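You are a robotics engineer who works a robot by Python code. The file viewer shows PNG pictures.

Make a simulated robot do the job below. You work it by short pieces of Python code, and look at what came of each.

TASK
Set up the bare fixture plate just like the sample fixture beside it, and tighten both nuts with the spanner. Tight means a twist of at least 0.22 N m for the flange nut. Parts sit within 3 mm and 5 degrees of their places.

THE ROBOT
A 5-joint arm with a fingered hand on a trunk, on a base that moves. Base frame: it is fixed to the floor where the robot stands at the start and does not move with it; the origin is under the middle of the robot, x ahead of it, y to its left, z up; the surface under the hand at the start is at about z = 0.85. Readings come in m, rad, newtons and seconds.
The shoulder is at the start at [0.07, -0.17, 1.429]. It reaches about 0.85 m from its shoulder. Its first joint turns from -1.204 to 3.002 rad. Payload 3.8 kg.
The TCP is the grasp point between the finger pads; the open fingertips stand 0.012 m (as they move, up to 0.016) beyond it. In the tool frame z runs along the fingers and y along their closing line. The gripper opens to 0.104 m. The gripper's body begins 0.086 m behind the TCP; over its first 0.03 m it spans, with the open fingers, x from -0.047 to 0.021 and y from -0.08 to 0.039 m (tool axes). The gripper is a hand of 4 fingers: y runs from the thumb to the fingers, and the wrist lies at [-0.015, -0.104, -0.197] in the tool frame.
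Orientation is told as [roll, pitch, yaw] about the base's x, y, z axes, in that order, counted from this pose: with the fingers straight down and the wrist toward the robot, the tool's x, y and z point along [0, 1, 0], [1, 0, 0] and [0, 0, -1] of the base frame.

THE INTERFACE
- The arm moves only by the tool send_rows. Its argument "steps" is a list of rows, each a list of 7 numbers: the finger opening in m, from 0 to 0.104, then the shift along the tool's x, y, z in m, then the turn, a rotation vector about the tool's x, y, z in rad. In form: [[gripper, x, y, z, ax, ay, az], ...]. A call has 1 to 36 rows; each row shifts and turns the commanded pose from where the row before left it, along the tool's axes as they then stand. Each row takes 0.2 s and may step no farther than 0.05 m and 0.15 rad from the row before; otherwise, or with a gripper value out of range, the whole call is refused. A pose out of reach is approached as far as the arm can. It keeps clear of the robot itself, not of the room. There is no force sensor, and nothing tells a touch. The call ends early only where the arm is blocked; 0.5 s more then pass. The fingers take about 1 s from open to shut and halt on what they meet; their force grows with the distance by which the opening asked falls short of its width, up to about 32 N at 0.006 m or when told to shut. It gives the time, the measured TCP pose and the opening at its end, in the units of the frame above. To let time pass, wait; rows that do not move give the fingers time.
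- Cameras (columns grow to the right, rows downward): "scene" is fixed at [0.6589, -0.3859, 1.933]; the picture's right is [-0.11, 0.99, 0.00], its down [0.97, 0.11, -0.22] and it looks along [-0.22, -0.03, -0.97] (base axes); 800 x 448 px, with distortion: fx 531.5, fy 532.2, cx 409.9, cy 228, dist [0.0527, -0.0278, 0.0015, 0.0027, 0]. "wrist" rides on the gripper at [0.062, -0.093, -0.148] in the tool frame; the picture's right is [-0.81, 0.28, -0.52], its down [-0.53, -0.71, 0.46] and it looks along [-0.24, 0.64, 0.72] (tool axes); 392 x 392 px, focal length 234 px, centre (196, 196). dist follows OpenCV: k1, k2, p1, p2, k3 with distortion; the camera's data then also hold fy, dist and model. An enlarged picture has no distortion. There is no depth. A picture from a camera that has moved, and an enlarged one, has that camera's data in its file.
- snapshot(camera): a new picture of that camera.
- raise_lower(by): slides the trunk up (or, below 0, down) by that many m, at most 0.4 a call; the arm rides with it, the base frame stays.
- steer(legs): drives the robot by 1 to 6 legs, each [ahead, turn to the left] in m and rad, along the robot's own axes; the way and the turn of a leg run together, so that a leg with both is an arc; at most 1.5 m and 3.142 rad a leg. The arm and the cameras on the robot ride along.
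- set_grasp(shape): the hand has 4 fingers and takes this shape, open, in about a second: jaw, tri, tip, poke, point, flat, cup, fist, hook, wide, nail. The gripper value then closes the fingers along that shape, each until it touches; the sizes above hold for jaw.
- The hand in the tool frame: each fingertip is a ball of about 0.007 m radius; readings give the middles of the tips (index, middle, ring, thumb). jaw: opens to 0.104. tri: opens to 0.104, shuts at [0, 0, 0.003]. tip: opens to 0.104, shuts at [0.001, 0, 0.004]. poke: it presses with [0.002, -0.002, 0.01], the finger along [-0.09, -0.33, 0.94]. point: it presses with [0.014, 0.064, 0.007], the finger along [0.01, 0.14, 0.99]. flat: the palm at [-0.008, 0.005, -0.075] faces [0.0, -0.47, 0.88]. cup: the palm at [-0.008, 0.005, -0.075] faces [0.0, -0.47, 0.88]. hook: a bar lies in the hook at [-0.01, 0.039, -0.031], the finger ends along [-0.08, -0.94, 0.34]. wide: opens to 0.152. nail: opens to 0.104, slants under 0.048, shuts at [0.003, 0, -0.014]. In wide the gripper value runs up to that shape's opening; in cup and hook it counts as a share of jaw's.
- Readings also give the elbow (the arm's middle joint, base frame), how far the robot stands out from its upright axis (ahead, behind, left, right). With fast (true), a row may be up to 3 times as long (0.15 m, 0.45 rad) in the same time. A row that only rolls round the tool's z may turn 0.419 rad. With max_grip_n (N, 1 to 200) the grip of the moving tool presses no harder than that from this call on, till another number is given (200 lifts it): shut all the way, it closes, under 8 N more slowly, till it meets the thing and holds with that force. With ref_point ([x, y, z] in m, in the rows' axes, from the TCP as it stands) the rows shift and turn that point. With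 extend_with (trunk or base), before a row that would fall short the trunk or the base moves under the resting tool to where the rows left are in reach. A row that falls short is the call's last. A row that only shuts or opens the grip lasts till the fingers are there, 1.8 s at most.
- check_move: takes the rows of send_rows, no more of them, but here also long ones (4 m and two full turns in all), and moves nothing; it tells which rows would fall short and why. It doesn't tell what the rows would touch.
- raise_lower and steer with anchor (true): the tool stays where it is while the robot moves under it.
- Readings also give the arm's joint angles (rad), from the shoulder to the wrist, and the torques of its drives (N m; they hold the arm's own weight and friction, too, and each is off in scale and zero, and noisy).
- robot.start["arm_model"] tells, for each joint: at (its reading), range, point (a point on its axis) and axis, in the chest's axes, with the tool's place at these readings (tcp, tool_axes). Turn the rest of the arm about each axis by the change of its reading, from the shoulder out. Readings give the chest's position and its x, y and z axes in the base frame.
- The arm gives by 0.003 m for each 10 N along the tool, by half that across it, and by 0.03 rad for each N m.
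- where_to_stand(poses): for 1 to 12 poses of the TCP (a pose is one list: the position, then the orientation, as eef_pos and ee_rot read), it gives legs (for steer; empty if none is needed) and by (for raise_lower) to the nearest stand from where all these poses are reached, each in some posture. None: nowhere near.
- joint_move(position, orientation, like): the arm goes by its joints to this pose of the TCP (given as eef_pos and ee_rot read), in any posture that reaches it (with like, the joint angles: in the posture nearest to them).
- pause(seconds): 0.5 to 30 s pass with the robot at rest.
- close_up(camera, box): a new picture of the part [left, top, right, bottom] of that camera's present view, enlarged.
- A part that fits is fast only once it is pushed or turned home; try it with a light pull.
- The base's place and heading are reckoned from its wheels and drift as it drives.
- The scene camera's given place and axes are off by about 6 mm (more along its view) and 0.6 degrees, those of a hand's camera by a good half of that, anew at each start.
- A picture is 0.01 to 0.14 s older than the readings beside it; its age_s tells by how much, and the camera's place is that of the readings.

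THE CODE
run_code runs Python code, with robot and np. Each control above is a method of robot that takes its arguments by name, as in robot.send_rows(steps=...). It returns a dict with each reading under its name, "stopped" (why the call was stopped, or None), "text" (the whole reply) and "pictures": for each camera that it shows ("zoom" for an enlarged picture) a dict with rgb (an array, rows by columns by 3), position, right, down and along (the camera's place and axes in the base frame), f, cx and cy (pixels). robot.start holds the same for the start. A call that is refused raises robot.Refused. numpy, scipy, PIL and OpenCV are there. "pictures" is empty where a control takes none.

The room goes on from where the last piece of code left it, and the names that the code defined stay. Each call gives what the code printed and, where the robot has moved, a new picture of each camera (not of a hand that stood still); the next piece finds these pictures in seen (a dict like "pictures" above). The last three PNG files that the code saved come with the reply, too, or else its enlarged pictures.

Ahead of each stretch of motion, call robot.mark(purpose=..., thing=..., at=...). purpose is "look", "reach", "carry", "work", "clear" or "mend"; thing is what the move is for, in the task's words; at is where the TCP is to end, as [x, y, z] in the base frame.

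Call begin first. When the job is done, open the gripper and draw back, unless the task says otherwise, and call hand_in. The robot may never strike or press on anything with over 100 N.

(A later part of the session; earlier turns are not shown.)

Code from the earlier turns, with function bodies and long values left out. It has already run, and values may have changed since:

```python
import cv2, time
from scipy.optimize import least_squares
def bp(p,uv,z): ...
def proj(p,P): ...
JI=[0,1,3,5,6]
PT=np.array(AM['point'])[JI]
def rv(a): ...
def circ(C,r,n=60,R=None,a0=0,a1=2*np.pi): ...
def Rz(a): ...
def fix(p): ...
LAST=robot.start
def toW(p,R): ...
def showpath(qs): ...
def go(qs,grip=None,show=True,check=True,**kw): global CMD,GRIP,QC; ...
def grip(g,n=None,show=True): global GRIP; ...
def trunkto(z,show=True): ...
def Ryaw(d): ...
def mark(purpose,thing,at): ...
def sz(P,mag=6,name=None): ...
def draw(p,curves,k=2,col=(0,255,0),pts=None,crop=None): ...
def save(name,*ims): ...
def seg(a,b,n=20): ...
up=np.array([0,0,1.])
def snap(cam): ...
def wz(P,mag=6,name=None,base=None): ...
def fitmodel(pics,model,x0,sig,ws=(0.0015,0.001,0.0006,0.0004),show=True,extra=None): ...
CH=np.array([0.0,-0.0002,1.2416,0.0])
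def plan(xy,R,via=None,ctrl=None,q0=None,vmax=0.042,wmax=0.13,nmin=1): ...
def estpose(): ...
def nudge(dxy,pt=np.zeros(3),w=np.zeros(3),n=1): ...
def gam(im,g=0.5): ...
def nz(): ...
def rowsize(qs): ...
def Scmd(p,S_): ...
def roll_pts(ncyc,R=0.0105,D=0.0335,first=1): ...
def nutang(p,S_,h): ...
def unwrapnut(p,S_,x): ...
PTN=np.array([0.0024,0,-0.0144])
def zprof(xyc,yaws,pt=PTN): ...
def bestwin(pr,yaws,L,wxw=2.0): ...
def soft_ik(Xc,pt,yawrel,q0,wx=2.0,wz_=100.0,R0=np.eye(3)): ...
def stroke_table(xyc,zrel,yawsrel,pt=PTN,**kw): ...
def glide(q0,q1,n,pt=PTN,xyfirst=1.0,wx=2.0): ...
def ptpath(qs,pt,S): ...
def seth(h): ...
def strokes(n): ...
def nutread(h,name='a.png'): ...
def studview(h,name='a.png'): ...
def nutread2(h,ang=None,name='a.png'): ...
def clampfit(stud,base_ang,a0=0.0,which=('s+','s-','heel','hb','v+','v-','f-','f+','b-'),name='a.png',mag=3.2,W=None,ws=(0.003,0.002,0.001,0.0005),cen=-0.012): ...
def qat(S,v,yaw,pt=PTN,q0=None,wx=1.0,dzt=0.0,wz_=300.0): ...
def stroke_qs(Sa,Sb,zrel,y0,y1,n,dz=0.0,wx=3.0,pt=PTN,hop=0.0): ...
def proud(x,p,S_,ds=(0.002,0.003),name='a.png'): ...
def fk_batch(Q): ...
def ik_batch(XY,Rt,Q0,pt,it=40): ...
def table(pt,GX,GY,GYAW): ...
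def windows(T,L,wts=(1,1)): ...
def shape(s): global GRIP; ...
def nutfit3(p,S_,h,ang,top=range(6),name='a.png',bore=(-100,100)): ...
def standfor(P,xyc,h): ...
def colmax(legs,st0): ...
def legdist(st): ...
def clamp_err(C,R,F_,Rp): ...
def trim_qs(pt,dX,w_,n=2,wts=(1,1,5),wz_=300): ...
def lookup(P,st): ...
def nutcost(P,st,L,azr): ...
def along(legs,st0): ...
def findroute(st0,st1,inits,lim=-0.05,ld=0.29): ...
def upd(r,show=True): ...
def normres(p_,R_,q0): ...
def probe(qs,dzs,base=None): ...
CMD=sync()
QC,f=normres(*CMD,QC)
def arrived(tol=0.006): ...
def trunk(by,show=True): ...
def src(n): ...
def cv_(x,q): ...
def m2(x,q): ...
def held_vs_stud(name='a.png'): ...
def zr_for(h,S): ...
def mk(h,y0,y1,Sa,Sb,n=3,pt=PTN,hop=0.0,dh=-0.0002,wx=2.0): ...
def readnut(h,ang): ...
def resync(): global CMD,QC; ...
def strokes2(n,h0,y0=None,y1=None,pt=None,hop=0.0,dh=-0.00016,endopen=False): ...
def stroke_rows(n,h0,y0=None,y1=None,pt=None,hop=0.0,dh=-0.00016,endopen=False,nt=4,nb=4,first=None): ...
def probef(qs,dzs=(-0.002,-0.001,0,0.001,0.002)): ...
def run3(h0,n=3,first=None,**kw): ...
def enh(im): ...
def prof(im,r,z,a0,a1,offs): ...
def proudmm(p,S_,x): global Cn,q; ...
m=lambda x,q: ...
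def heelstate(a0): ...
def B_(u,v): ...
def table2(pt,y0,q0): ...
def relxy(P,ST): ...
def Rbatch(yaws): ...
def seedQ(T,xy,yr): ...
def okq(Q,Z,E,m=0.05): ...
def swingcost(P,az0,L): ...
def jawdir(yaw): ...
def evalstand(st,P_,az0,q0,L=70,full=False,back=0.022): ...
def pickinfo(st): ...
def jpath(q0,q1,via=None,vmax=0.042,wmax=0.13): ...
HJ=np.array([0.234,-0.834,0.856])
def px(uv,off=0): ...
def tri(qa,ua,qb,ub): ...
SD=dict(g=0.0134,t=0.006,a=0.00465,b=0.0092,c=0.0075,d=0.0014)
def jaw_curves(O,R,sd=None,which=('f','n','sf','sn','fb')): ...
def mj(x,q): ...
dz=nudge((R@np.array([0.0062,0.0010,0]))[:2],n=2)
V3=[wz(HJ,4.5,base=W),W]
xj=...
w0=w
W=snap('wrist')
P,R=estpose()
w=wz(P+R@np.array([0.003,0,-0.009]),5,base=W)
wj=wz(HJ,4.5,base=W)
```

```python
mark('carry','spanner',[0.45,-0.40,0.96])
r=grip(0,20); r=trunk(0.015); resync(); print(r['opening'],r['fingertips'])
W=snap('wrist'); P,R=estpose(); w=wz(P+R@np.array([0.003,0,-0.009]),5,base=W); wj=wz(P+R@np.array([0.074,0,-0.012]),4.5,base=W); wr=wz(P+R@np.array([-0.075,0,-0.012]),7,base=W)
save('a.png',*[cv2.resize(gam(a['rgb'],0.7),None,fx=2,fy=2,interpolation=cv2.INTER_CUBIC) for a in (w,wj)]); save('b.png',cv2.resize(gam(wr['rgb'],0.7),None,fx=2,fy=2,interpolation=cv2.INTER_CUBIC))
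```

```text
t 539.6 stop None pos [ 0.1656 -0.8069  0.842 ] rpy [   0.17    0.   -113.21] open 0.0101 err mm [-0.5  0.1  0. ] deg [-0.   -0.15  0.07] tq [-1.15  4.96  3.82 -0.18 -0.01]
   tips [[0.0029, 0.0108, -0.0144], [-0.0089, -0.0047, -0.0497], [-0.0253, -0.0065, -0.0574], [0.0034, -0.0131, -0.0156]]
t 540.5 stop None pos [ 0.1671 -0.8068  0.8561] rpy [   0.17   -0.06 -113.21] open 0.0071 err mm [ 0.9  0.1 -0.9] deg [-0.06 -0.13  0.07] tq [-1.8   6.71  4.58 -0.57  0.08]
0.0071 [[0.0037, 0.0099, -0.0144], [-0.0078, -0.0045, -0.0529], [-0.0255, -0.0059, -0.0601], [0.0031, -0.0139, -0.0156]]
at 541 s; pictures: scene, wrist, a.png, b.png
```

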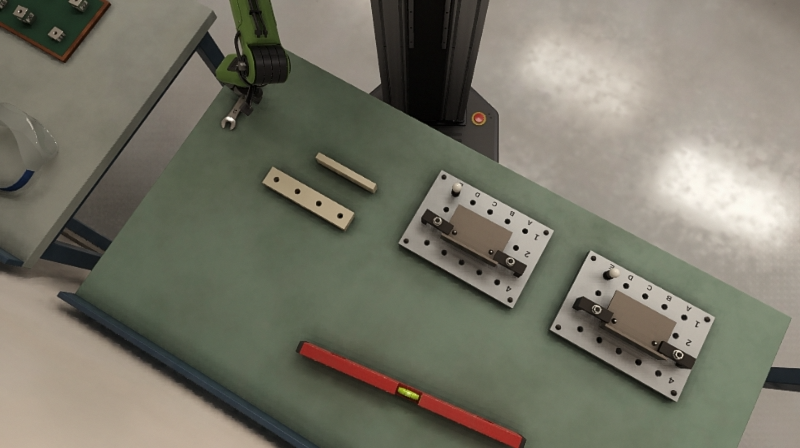

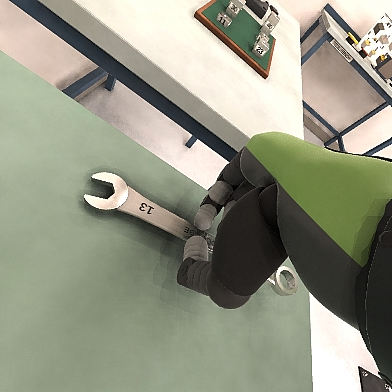

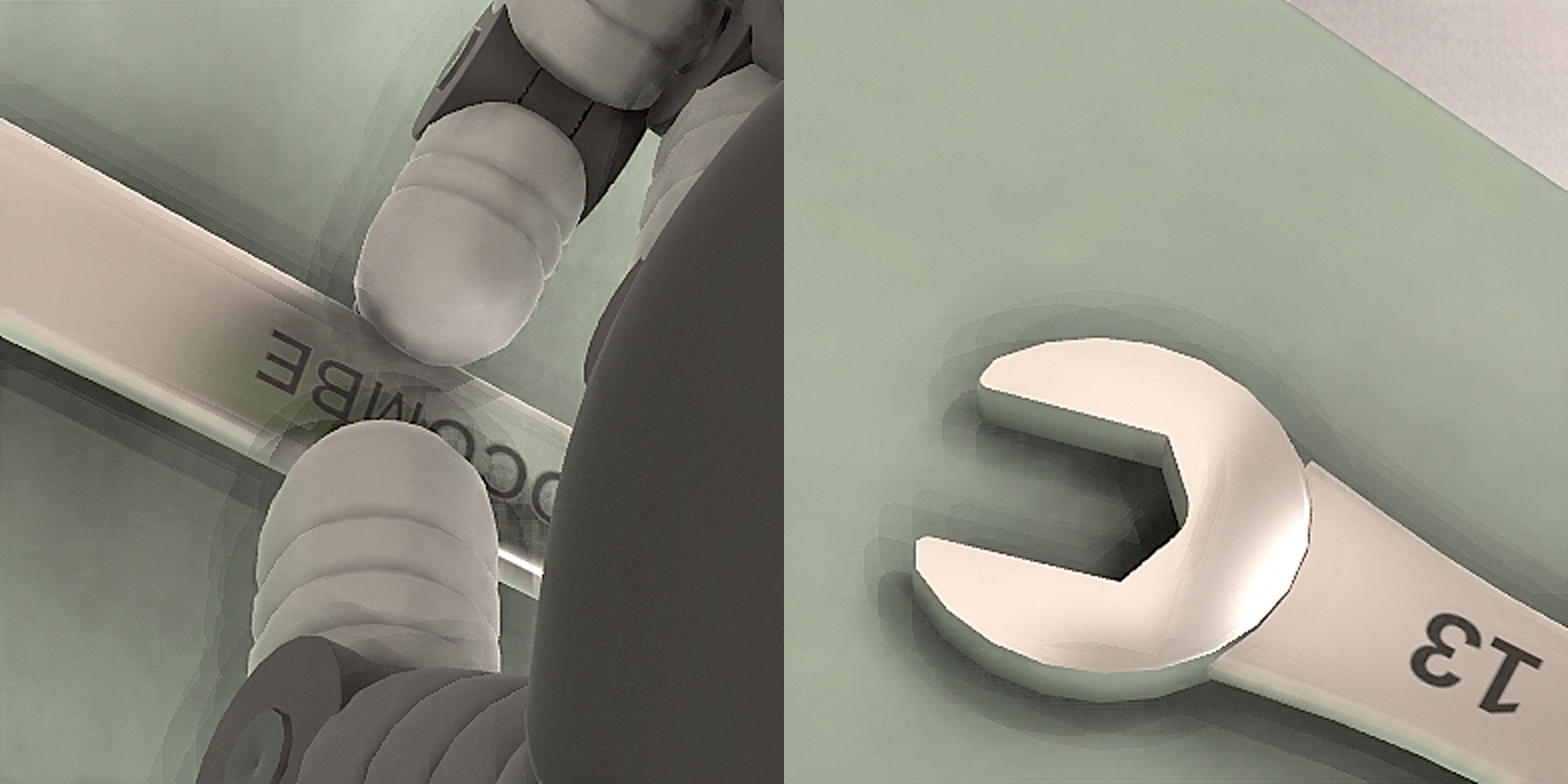

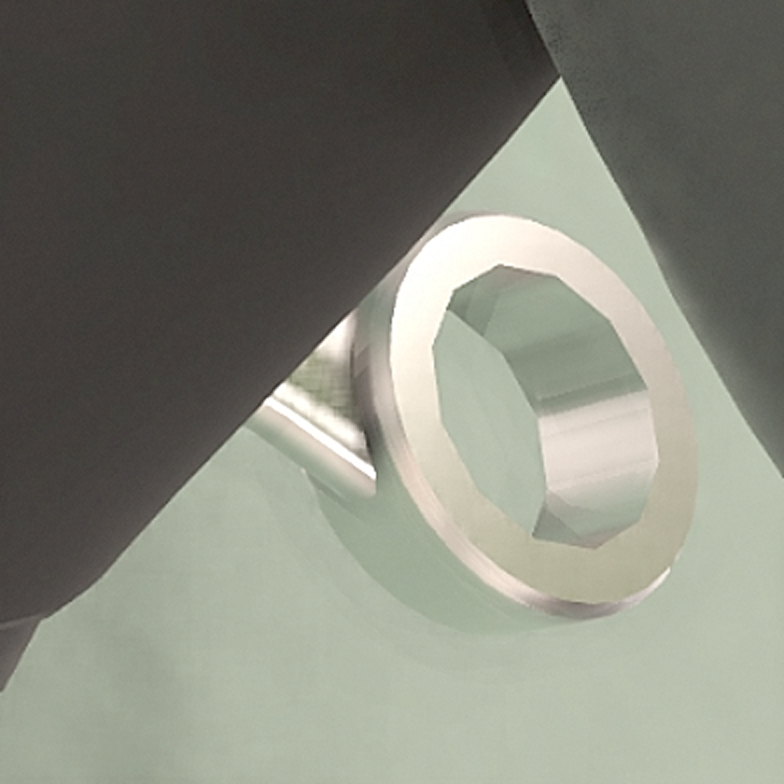

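```python
RC=np.array([-0.1460,0.0391,0.0018]); RS0=np.diag([1.,-1,-1])@Rz(np.radians(15))   # spanner axes in the tool frame when level
def spframe(x,pose): P,R=pose; return P+R@x[:3],R@rv(x[3:6])@RS0
def m_sp(x,q):
    O,Rs=spframe(x,q['pose']); u=proj(q,O)
    if 0<u[0]<392 and 0<u[1]<392: return jaw_curves(O,Rs,which=('f','n','sf','sn'))
    return [circ(O+Rs@RC,0.0074,30,Rs)]
def sp_pts(x,q):
    O,Rs=spframe(x,q['pose']); s=SD; g=s['g']/2
    return [(O+Rs@np.array(a))[None] for a in ([s['b'],-g,0],[-s['a'],-g,0],[-s['a'],g,0],[s['b'],g,0])]
def spinit(wj,cj,wr,cr,x0):
    qj,qr=fix(wj),fix(wr)
    def f(x):
        r=[(proj(qj,c)-np.array(px(u)))/1.0 for c,u in zip(sp_pts(x,qj),cj)]; O,Rs=spframe(x,qr['pose']); r.append((proj(qr,O+Rs@RC)-np.array(px(cr)))/2.0)
        return np.r_[np.concatenate(r),x[3]/0.1]
    s=least_squares(f,x0,x_scale=[.001]*3+[.01]*3); print(s.fun.round(1)); return s.x
XS=spinit(wj,[(987-784,388),(1167-784,435),(1122-784,581),(926-784,537)],wr,(546,406),np.array([0.075,0,-0.005,0,0,0]))
pj,pr_=[dict(a,rgb=gam(a['rgb'],0.7)) for a in (wj,wr)]
XS=fitmodel([pj,pr_],m_sp,XS,[.002,.002,.002,.1,.05,.05],ws=(0.0007,0.0004,0.0003))
O,Rs=spframe(XS,wj['pose']); print('jaw in tool',XS[:3]*1e3,'deg',np.degrees(XS[3:]),'world',O,'ring',O+Rs@RC)
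hx=rv(XS[3:])@[1,0,0]; print('handle top at the pinch',(XS[:3]+hx*(0.0033-XS[0])/hx[0])*1e3)
save('a.png',draw(pj,jaw_curves(O,Rs)),draw(pr_,m_sp(XS,fix(wr))))
```

```text
[-1.3  0.3  0.6  0.  -0.4  0.1  1.1 -0.5  0.   0.1 -1.1]
fit [ 0.0761 -0.0052 -0.002  -0.0713 -0.1394 -0.0128] sd [0.0001 0.0003 0.0005 0.0075 0.004  0.0021] n 76 med 0.28
jaw in tool [76.1146 -5.2385 -1.9927] deg [-4.0842 -7.9897 -0.7351] world [ 0.2386 -0.8321  0.8585] ring [ 0.1008 -0.7741  0.8809]
handle top at the pinch [  3.3     -4.6636 -12.2381]
at 541 s; pictures: a.png
```

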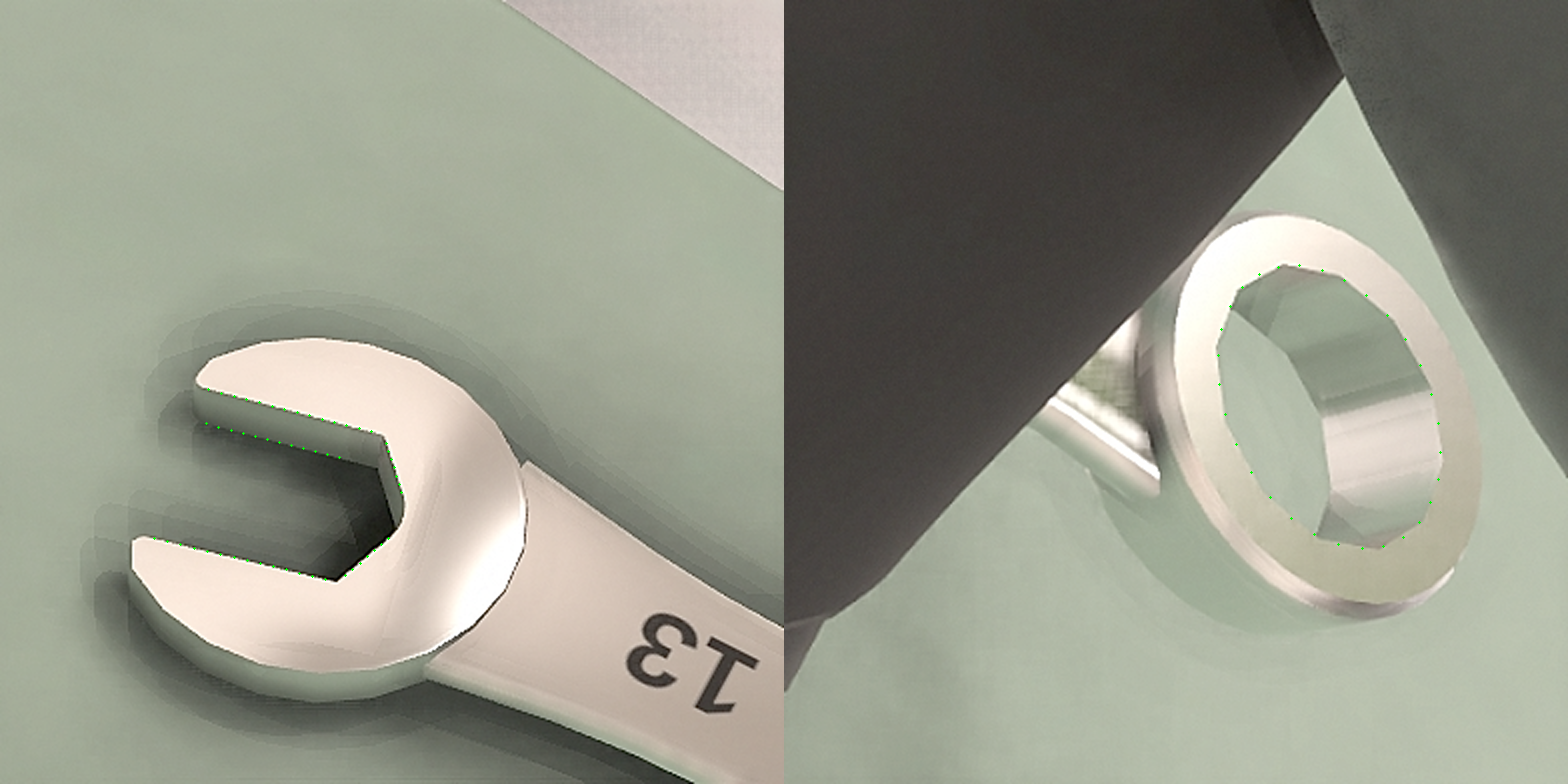

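```python
def looksp(name='a.png',x0=None,ws=(0.002,0.0012,0.0007,0.0004,0.0003),W=None):
    global XS
    x0=XS if x0 is None else x0; W=W or snap('wrist'); P,R=estpose(); O,Rs=spframe(x0,(P,R))
    wj=wz(O,4.5,base=W); wr=wz(O+Rs@RC,7,base=W); pj,pr_=[dict(a,rgb=gam(a['rgb'],0.7)) for a in (wj,wr)]
    def ex(x): hx=rv(x[3:])@[1,0,0]; c=x[:3]+hx*(0.0033-x[0])/hx[0]; return [(c[1]+0.002)/0.0003]
    x=fitmodel([pj,pr_],m_sp,x0,[.002,.003,.004,.07,.1,.05],ws=ws,show=False,extra=ex); O,Rs=spframe(x,wj['pose']); hx=rv(x[3:])@[1,0,0]
    print('jaw in tool',(x[:3]*1e3).round(1),'deg',np.degrees(x[3:]).round(1),'at pinch',((x[:3]+hx*(0.0033-x[0])/hx[0])*1e3).round(1),'world',O.round(4))
    save(name,draw(pj,jaw_curves(O,Rs)),draw(pr_,m_sp(x,fix(wr)))); XS=x; return x,wj,wr
looksp()
r=trunk(0.012); resync(); print(r['opening'],r['fingertips']); x,wj,wr=looksp()
```

```text
jaw in tool [76.2 -3.9  0.1] deg [-5.4 -9.  -0.3] at pinch [  3.3  -4.1 -11.4] world [ 0.2382 -0.8334  0.8564]
t 541.4 stop None pos [ 0.1662 -0.8079  0.8688] rpy [   0.23   -0.17 -113.21] open 0.006 err mm [-0.3 -1.   0.5] deg [-0.19 -0.14  0.07] tq [-1.62  6.87  4.4  -0.53  0.08]
0.006 [[0.0049, 0.0079, -0.0145], [-0.0085, -0.0028, -0.0549], [-0.0251, -0.0059, -0.0621], [0.0035, -0.0134, -0.0132]]
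jaw in tool [77.1 -1.1  5.5] deg [ -2.2 -10.9   0.3] at pinch [ 3.3 -1.7 -8.8] world [ 0.2376 -0.8366  0.8639]
at 541 s; pictures: scene, wrist, a.png
```

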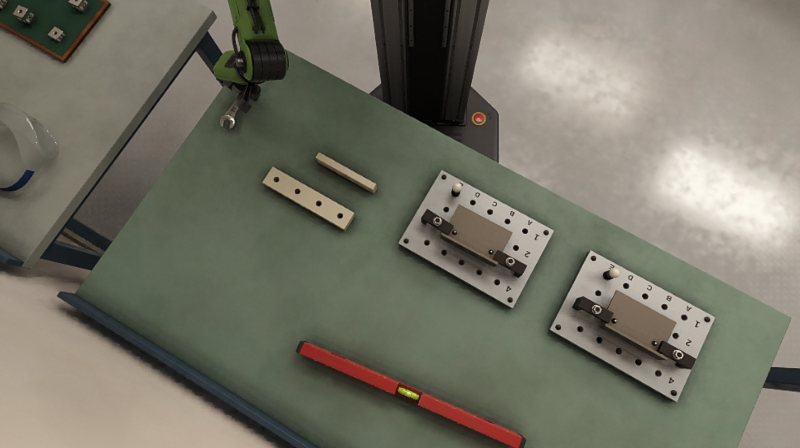

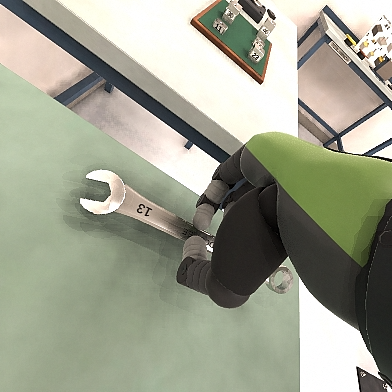

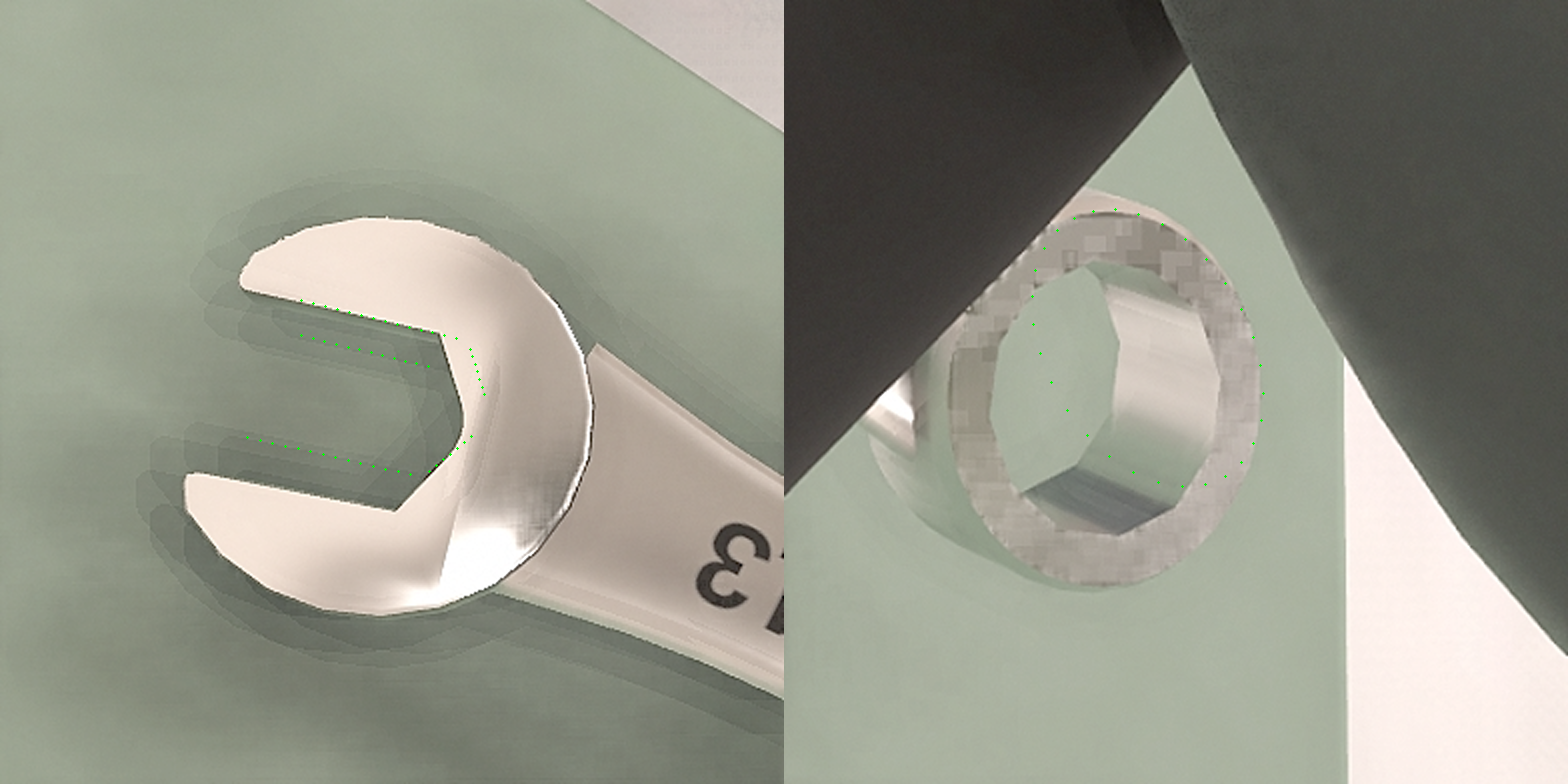

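```python
XS=spinit(wj,[(245,290),(441,334),(397,511),(192,474)],wr,(1105-784,398),XS)
x,wj,wr=looksp(ws=(0.0005,0.0003))
P,R=estpose(); w=wz(P+R@np.array([0.003,0,-0.009]),7); save('b.png',cv2.resize(gam(w['rgb'],0.7),None,fx=2,fy=2,interpolation=cv2.INTER_CUBIC))
s_=sz(P+0.01*up,8); save('c.png',gam(s_['rgb'],0.7))
```

```text
[-1.4  0.7  0.8  1.2  0.5  0.2  0.  -2.   0.1 -0.1 -3.8]
jaw in tool [77.5 -4.   5.2] deg [-26.4  -9.2  -2.4] at pinch [ 3.3 -3.7 -7.1] world [ 0.2391 -0.8341  0.8642]
at 541 s; pictures: a.png, b.png, c.png
```

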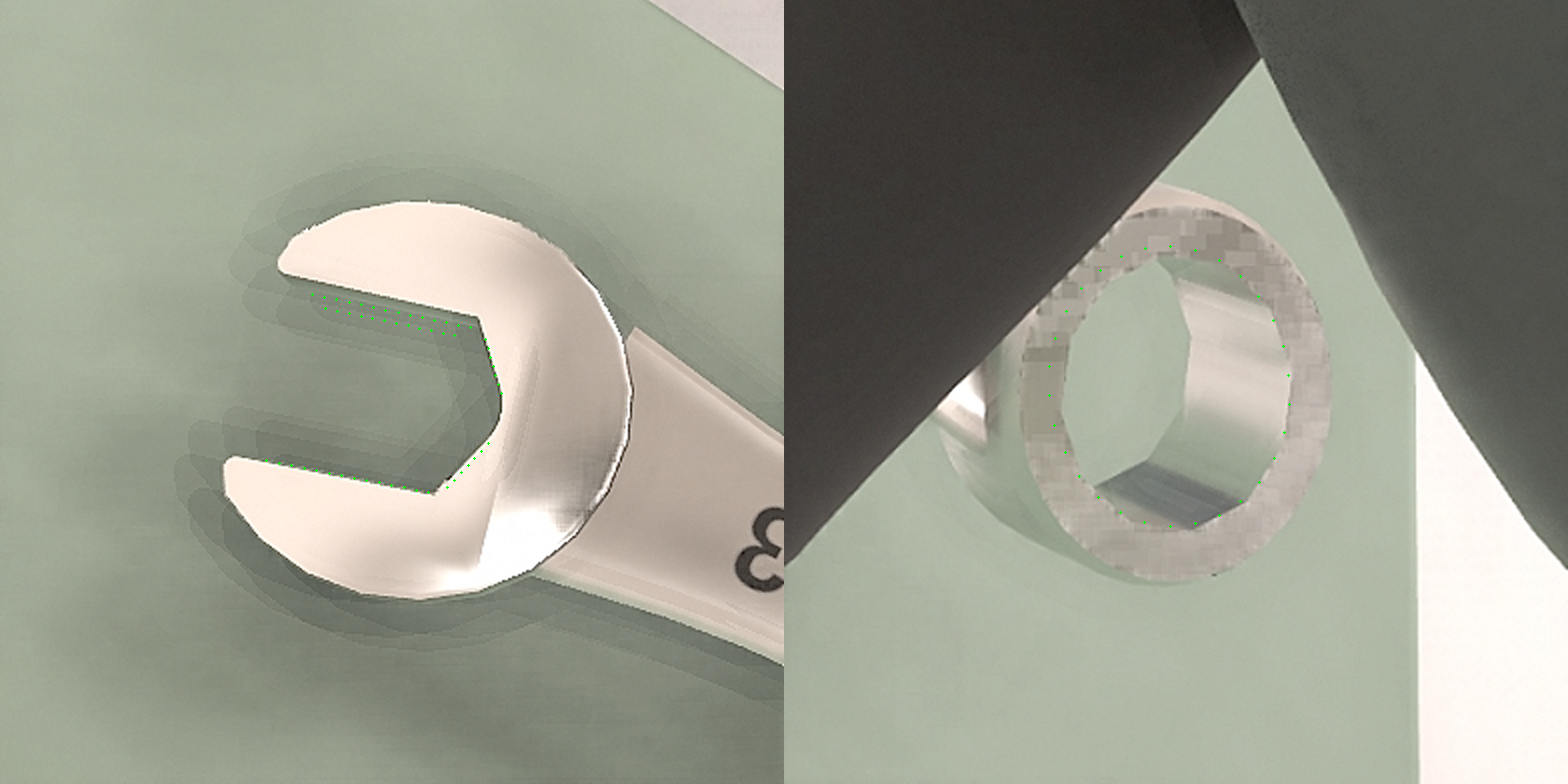

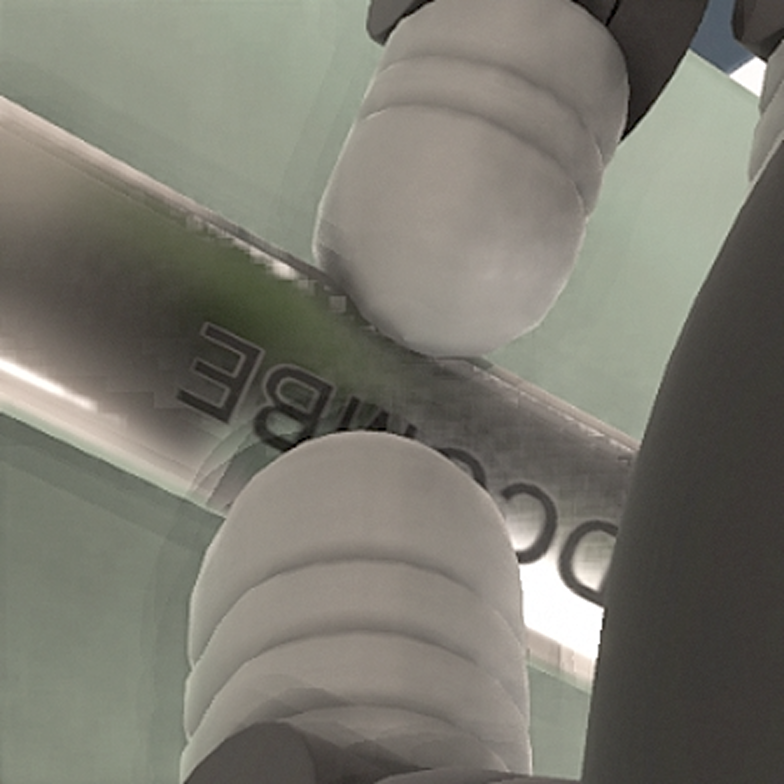

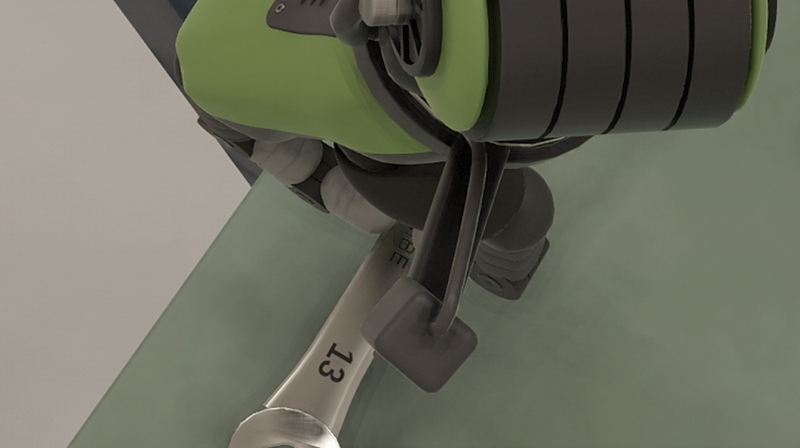

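```python
mark('mend','spanner',[0.205,-0.80,0.849])
trunkto(0.8485); resync(); print(LAST['opening'])
r=grip(0.027,5)
W=snap('wrist'); P,R=estpose(); wj=wz(HJ,4,base=W); wr=wz(P+R@np.array([-0.075,0,-0.008]),5,base=W)
save('a.png',*[cv2.resize(gam(a['rgb'],0.7),None,fx=2,fy=2,interpolation=cv2.INTER_CUBIC) for a in (wj,wr)])
```

```text
t 542.4 stop None pos [ 0.1658 -0.8069  0.8482] rpy [   0.      0.11 -113.16] open 0.0014 err mm [-0.5 -0.  -0.3] deg [ 0.17 -0.04  0.13] tq [-0.84  5.75  3.99 -0.43  0.04]
0.0014
t 543.9 stop None pos [ 0.1657 -0.8073  0.8482] rpy [   0.      0.11 -113.16] open 0.0265 err mm [-0.2 -0.3 -0.2] deg [ 0.17 -0.04  0.13] tq [-1.34  6.25  4.1  -0.44  0.06]
   tips [[0.002, 0.0198, -0.0138], [-0.008, -0.0038, -0.0467], [-0.0253, -0.0077, -0.0563], [0.0011, -0.0207, -0.0155]]
at 544 s; pictures: scene, wrist, a.png
```

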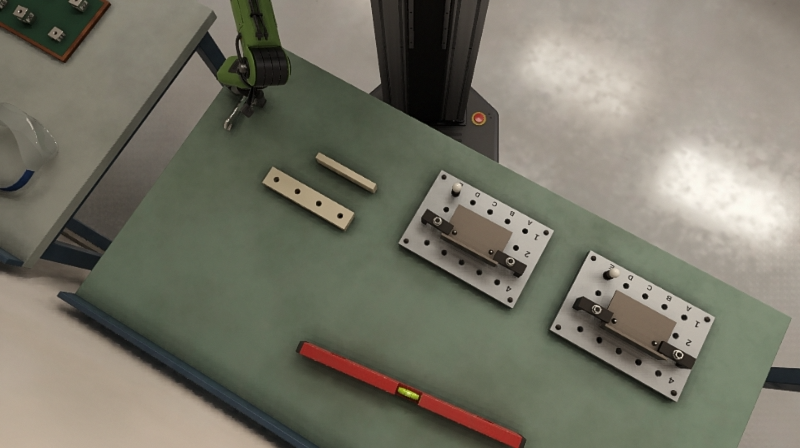

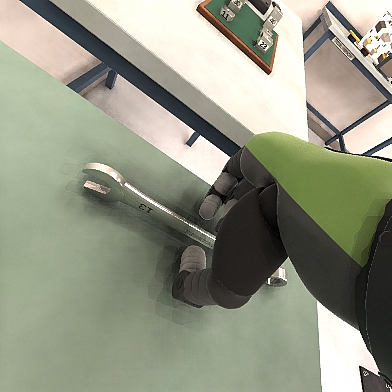

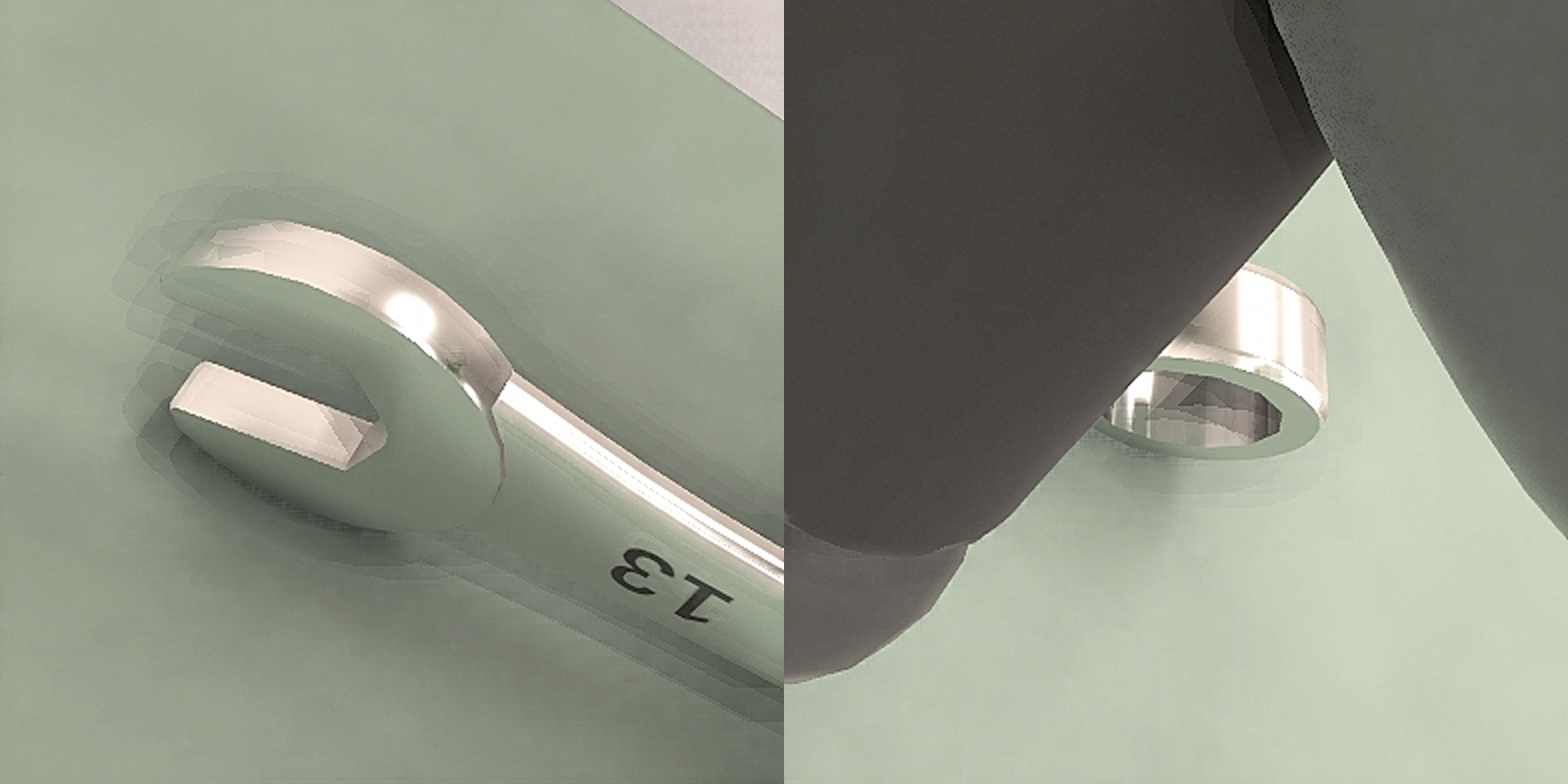

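```python
P,R=toW(*CMD); yt=R[:,1]
q0_=QC.copy(); qa_=trim_qs(PTN,0.006*yt+0.005*up,np.zeros(3),n=1); qb_=trim_qs(PTN,0.014*yt+0.005*up,np.zeros(3),n=1); qc_=trim_qs(PTN,0.020*yt+0.005*up,np.zeros(3),n=1)
qs=qa_+qb_+qc_; print(probef(qs),np.round(qs,2))
go(qs,0.027); resync()
W=snap('wrist'); P,R=estpose(); wj=wz(HJ+0.012*yt,3.5,base=W); wr=wz(P+R@np.array([-0.075,-0.008,-0.003]),4,base=W)
save('a.png',*[cv2.resize(gam(a['rgb'],0.7),None,fx=2,fy=2,interpolation=cv2.INTER_CUBIC) for a in (wj,wr)])
```

```text
trim: left over deg [-0.95  0.48 -0.01] mm [ 0.  0. -0.]
trim: left over deg [-1.77  0.92 -0.02] mm [ 0.  0. -0.]
trim: left over deg [-2.37  1.24 -0.03] mm [ 0.  0. -0.]
['-2:ok', '-1:ok', '0:ok', '1:ok', '2:ok'] [[-0.64  0.6   2.09 -1.85  2.33]
 [-0.66  0.61  2.09 -1.84  2.35]
 [-0.67  0.63  2.08 -1.83  2.36]]
t 545.0 stop None pos [ 0.1578 -0.8258  0.8531] rpy [   1.43   -2.23 -113.1 ] open 0.0266 err mm [-0.4  0.2 -0.2] deg [ 0.16 -0.22  0.17] tq [-1.15  6.76  3.75 -0.38  0.02]
at 545 s; pictures: scene, wrist, a.png
```

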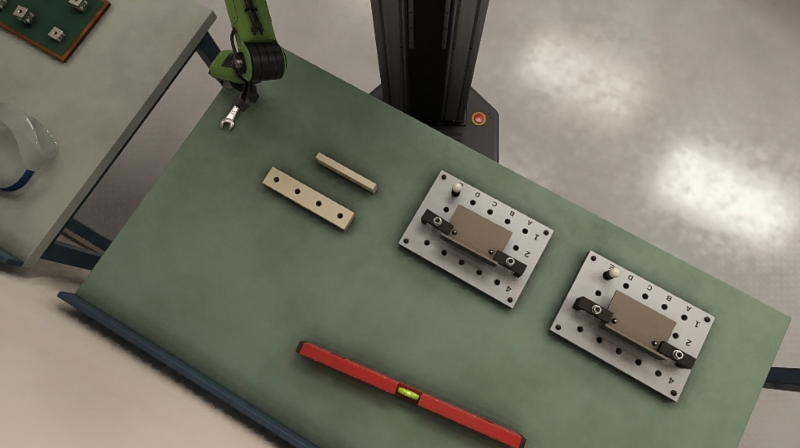

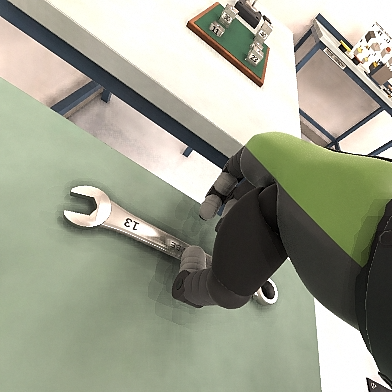

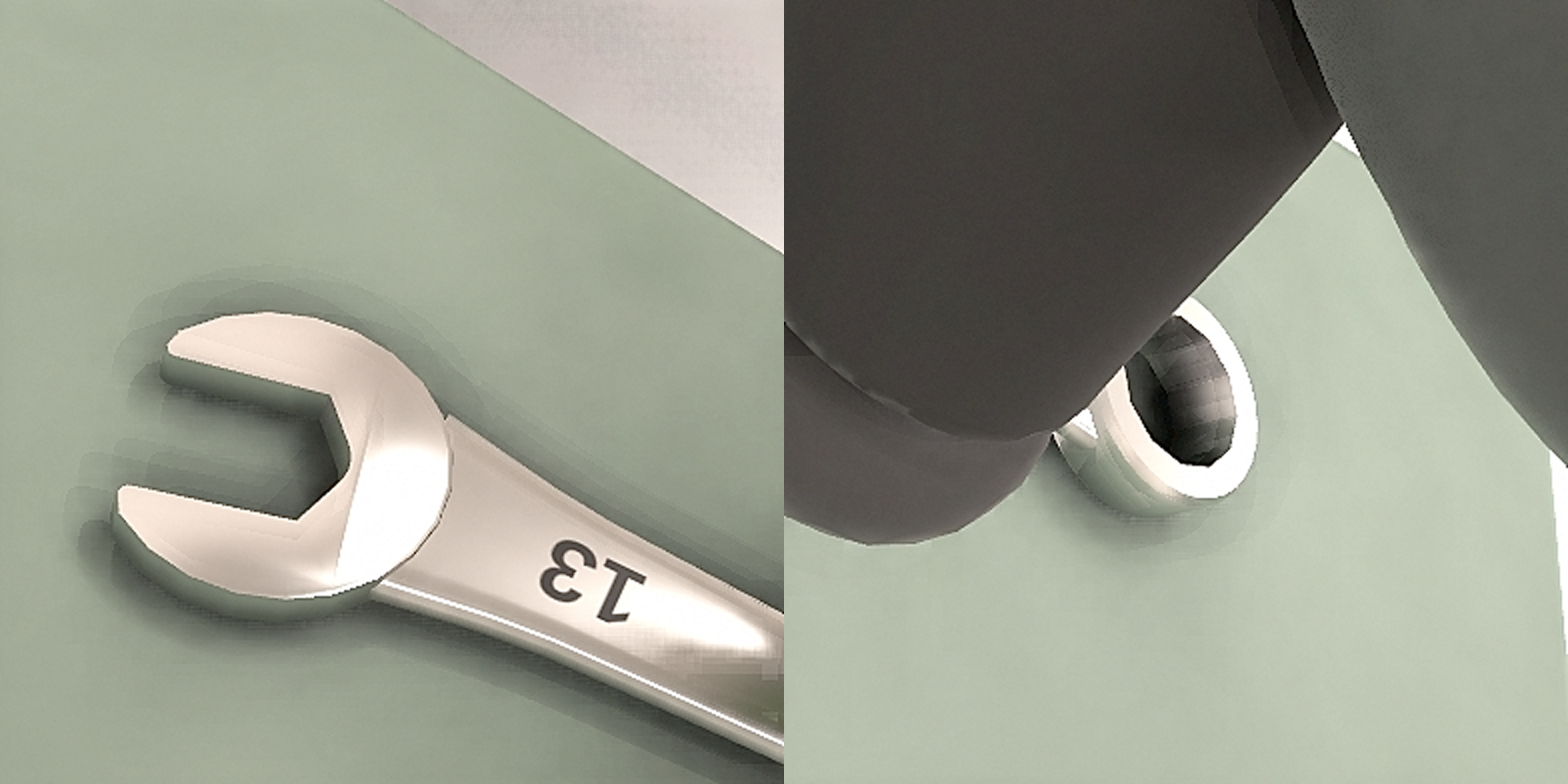

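```python
def benchfit(wj,corners,name='a.png'):
    qj=fix(wj); pts=bp(qj,[px(c) for c in corners],0.8555); d=(pts[0]-pts[1])+(pts[3]-pts[2]); a=np.arctan2(d[1],d[0]); O=(pts[1]+pts[2])/2+Rz(a)@[SD['a'],0,0]
    pg=dict(wj,rgb=gam(wj['rgb'],0.7)); x=fitmodel([pg],lambda x,q:jaw_curves(x[:3],Rz(x[3]),which=('f','n','sf','sn')),np.r_[O,a],[.002,.002,.00001,.05],ws=(0.0007,0.0004),show=False); return x
xj=benchfit(wj,[(172,354),(331,394),(298,520),(126,487)]); ring=bp(fix(wr),[px((1180,388),784)],0.8587); d=xj[:3]-ring
print(xj[:3],np.degrees(xj[3]),ring,np.linalg.norm(d[:2]),np.degrees(np.arctan2(d[1],d[0])))
mark('reach','spanner',[0.205,-0.81,0.86])
trunkto(0.880); shape('tri'); resync(); print(LAST['fingertips'],LAST['opening'])
```

```text
[ 0.2397 -0.8374  0.8555] -3.746374688155536 [ 0.097  -0.7883  0.8587] 0.1508492930160207 -18.97994714219269
t 545.9 stop None pos [ 0.1582 -0.826   0.8818] rpy [   1.49   -2.29 -113.04] open 0.0266 err mm [-0.2 -0.2  1.8] deg [ 0.08 -0.24  0.24] tq [-2.01  6.86  4.34 -0.56  0.11]
t 546.8 stop None pos [ 0.158  -0.8258  0.882 ] rpy [   1.49   -2.29 -113.04] open 0.0976 err mm [-0.4 -0.1  2. ] deg [ 0.08 -0.24  0.24] tq [-1.6   6.68  3.9  -0.5   0.06]
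[[0.0078, 0.0546, 0.0037], [-0.0098, 0.0564, 0.0046], [-0.0246, -0.0079, -0.0555], [0.001, -0.0587, 0.0018]] 0.0976
at 547 s; pictures: scene, wrist
```

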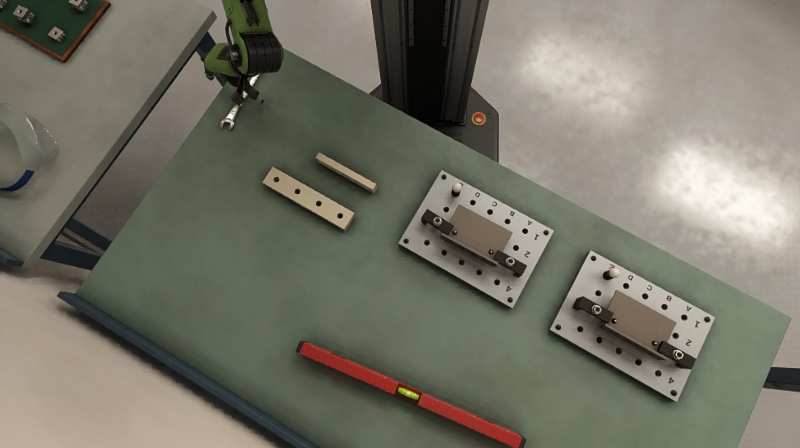

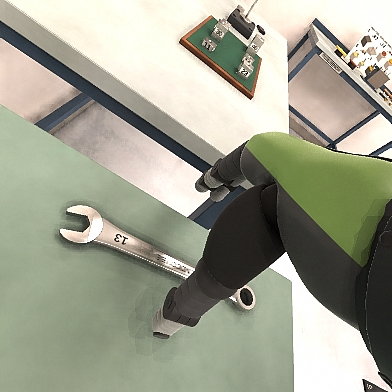

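```python
hd=np.radians(-18.85); GP=xj[:3]-0.070*np.array([np.cos(hd),np.sin(hd),0]); print(GP)
PT=PT if False else PT
PG3=np.array([0.0,-0.0006,0.0065]); Rg=Ryaw(np.degrees(hd)-90)@rv(np.radians([-1.5,0,0]))
qs=plan((GP-Rg@PG3)[:2],Rg,nmin=4); showpath(qs); print(probef(qs))
```

```text
[ 0.1734 -0.8147  0.8555]
   [ 0.161 -0.824  0.883] [   1.1   -2.3 -112.5] [-0.66  0.63  2.09 -1.83  2.35]
   [ 0.166 -0.821  0.887] [   0.6   -2.  -111.1] [-0.65  0.63  2.11 -1.84  2.32]
   [ 0.171 -0.817  0.892] [   0.2   -1.7 -109.6] [-0.65  0.63  2.12 -1.86  2.29]
   [ 0.173 -0.815  0.894] [  -0.    -1.5 -108.9] [-0.64  0.63  2.13 -1.86  2.28]
['-2:ok', '-1:ok', '0:ok', '1:ok', '2:ok']
at 547 s; pictures: scene, wrist
```

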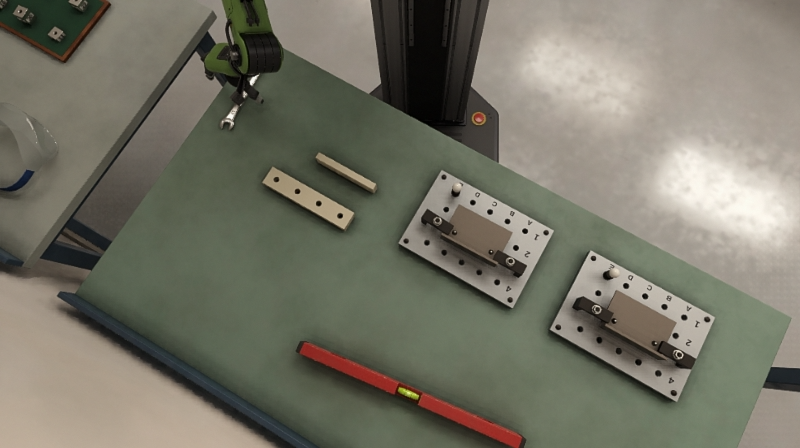

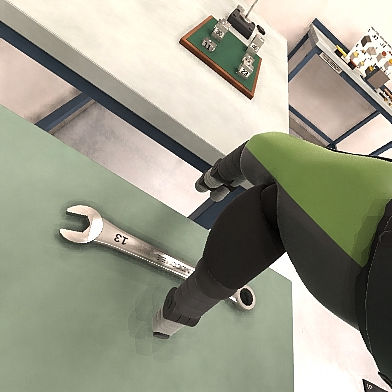

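```python
go(qs,0.021,max_grip_n=20); resync()
trunkto(0.8660); resync(); print(LAST['fingertips'],LAST['opening'])
W=snap('wrist'); P,R=estpose(); w=wz(P+R@np.array([0.002,0,0.008]),4.5,base=W); wj=wz(xj[:3],4.5,base=W); pg=dict(wj,rgb=gam(wj['rgb'],0.7))
x=fitmodel([pg],lambda x,q:jaw_curves(x[:3],Rz(x[3]),which=('f','n','sf','sn')),xj,[.002,.002,.00001,.05],ws=(0.002,0.0012,0.0007,0.0004),show=False)
hv=np.array([np.cos(hd),np.sin(hd),0]); print('jaw',x,'grip point in tool',R.T@(x[:3]-0.07*hv-P)*1e3)
save('a.png',draw(dict(w,rgb=gam(w['rgb'],0.7)),[seg(x[:3]-0.04*hv,x[:3]-0.1*hv,20)]),draw(pg,jaw_curves(x[:3],Rz(x[3]))))
```

```text
t 548.5 stop None pos [ 0.1746 -0.8162  0.8954] rpy [  -0.17   -1.66 -109.03] open 0.0275 err mm [ 1.3 -1.1  1.5] deg [-0.1   0.21 -0.19] tq [-1.31  5.98  3.83 -0.37  0.1 ]
t 549.5 stop None pos [ 0.1725 -0.8156  0.8678] rpy [  -0.29   -1.55 -109.15] open 0.0208 err mm [-1.2 -0.8  1.8] deg [ 0.06  0.28 -0.3 ] tq [-0.84  6.18  3.81 -0.34  0.03]
[[0.0077, 0.0166, 0.0046], [-0.0081, 0.0172, 0.0038], [-0.0246, -0.0079, -0.0555], [-0.0001, -0.0175, 0.0032]] 0.0208
jaw [ 0.2393 -0.8375  0.8555 -0.07  ] grip point in tool [-0.1744 -0.6738 11.5319]
at 550 s; pictures: scene, wrist, a.png
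```

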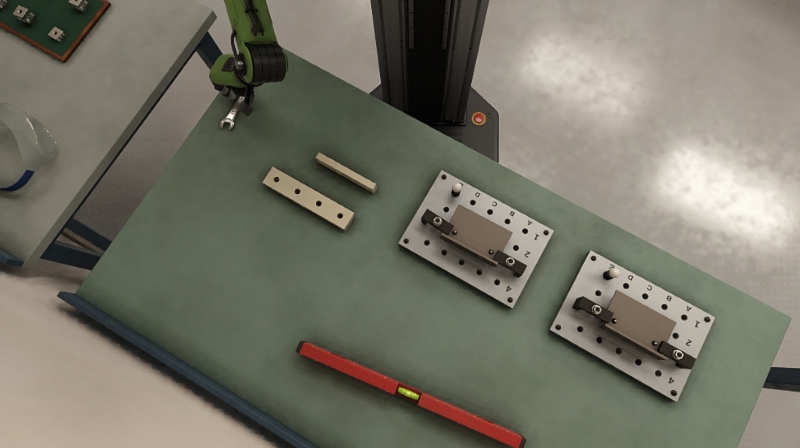

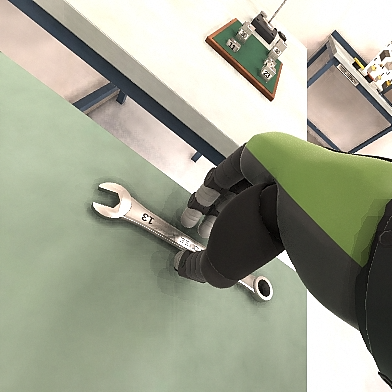

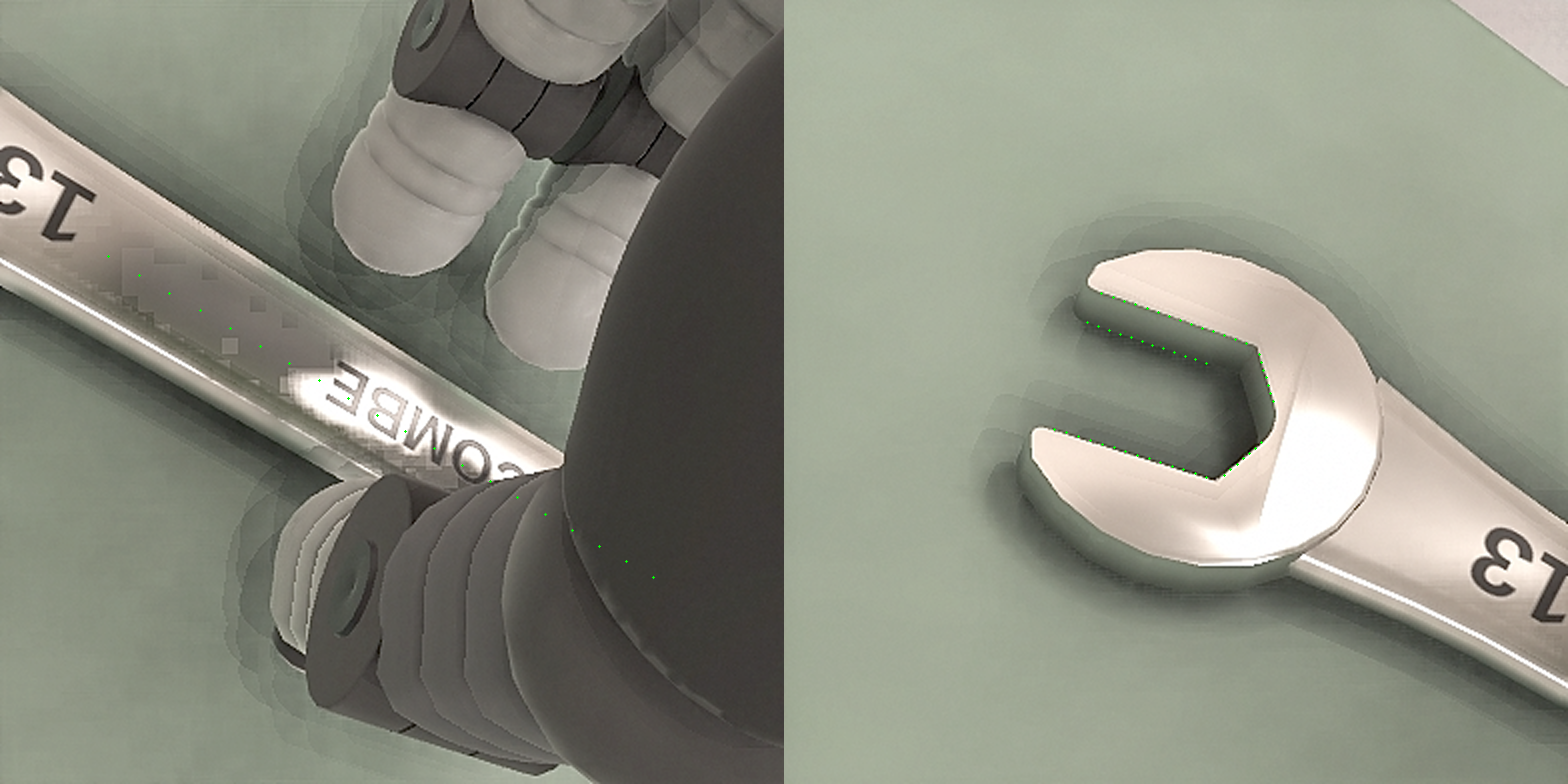

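```python
w0=w; tq0=np.array(LAST['joint torques'])[JI]; trunk(-0.0068); resync(); print(LAST['fingertips'],LAST['opening'],np.array(LAST['joint torques'])[JI]-tq0)
W=snap('wrist'); P,R=estpose(); w=wz(P+R@np.array([0.002,0,0.008]),4.5,base=W); wj=wz(xj[:3],4.5,base=W); pg=dict(wj,rgb=gam(wj['rgb'],0.7))
x2=fitmodel([pg],lambda x,q:jaw_curves(x[:3],Rz(x[3]),which=('f','n','sf','sn')),x,[.002,.002,.00001,.05],ws=(0.002,0.0012,0.0007,0.0004),show=False); print(x2-x,R.T@(x2[:3]-0.07*hv-P)*1e3)
save('a.png',*[cv2.resize(gam(a['rgb'],0.7),None,fx=2,fy=2,interpolation=cv2.INTER_CUBIC) for a in (w0,w)])
```

```text
t 550.4 stop None pos [ 0.1747 -0.8126  0.8619] rpy [   0.     -1.49 -109.03] open 0.0203 err mm [1.3 2.5 2. ] deg [-0.03 -0.02 -0.17] tq [-2.2   4.54  2.56  0.06 -0.06]
[[0.0077, 0.0166, 0.0046], [-0.0081, 0.0172, 0.0038], [-0.0246, -0.0079, -0.0555], [0.0012, -0.0153, 0.0022]] 0.0203 [-1.36 -1.64 -1.25  0.4  -0.09]
[ 0.0004 -0.0003  0.      0.0021] [-0.0109  0.7251  5.1188]
at 550 s; pictures: scene, wrist, a.png
```

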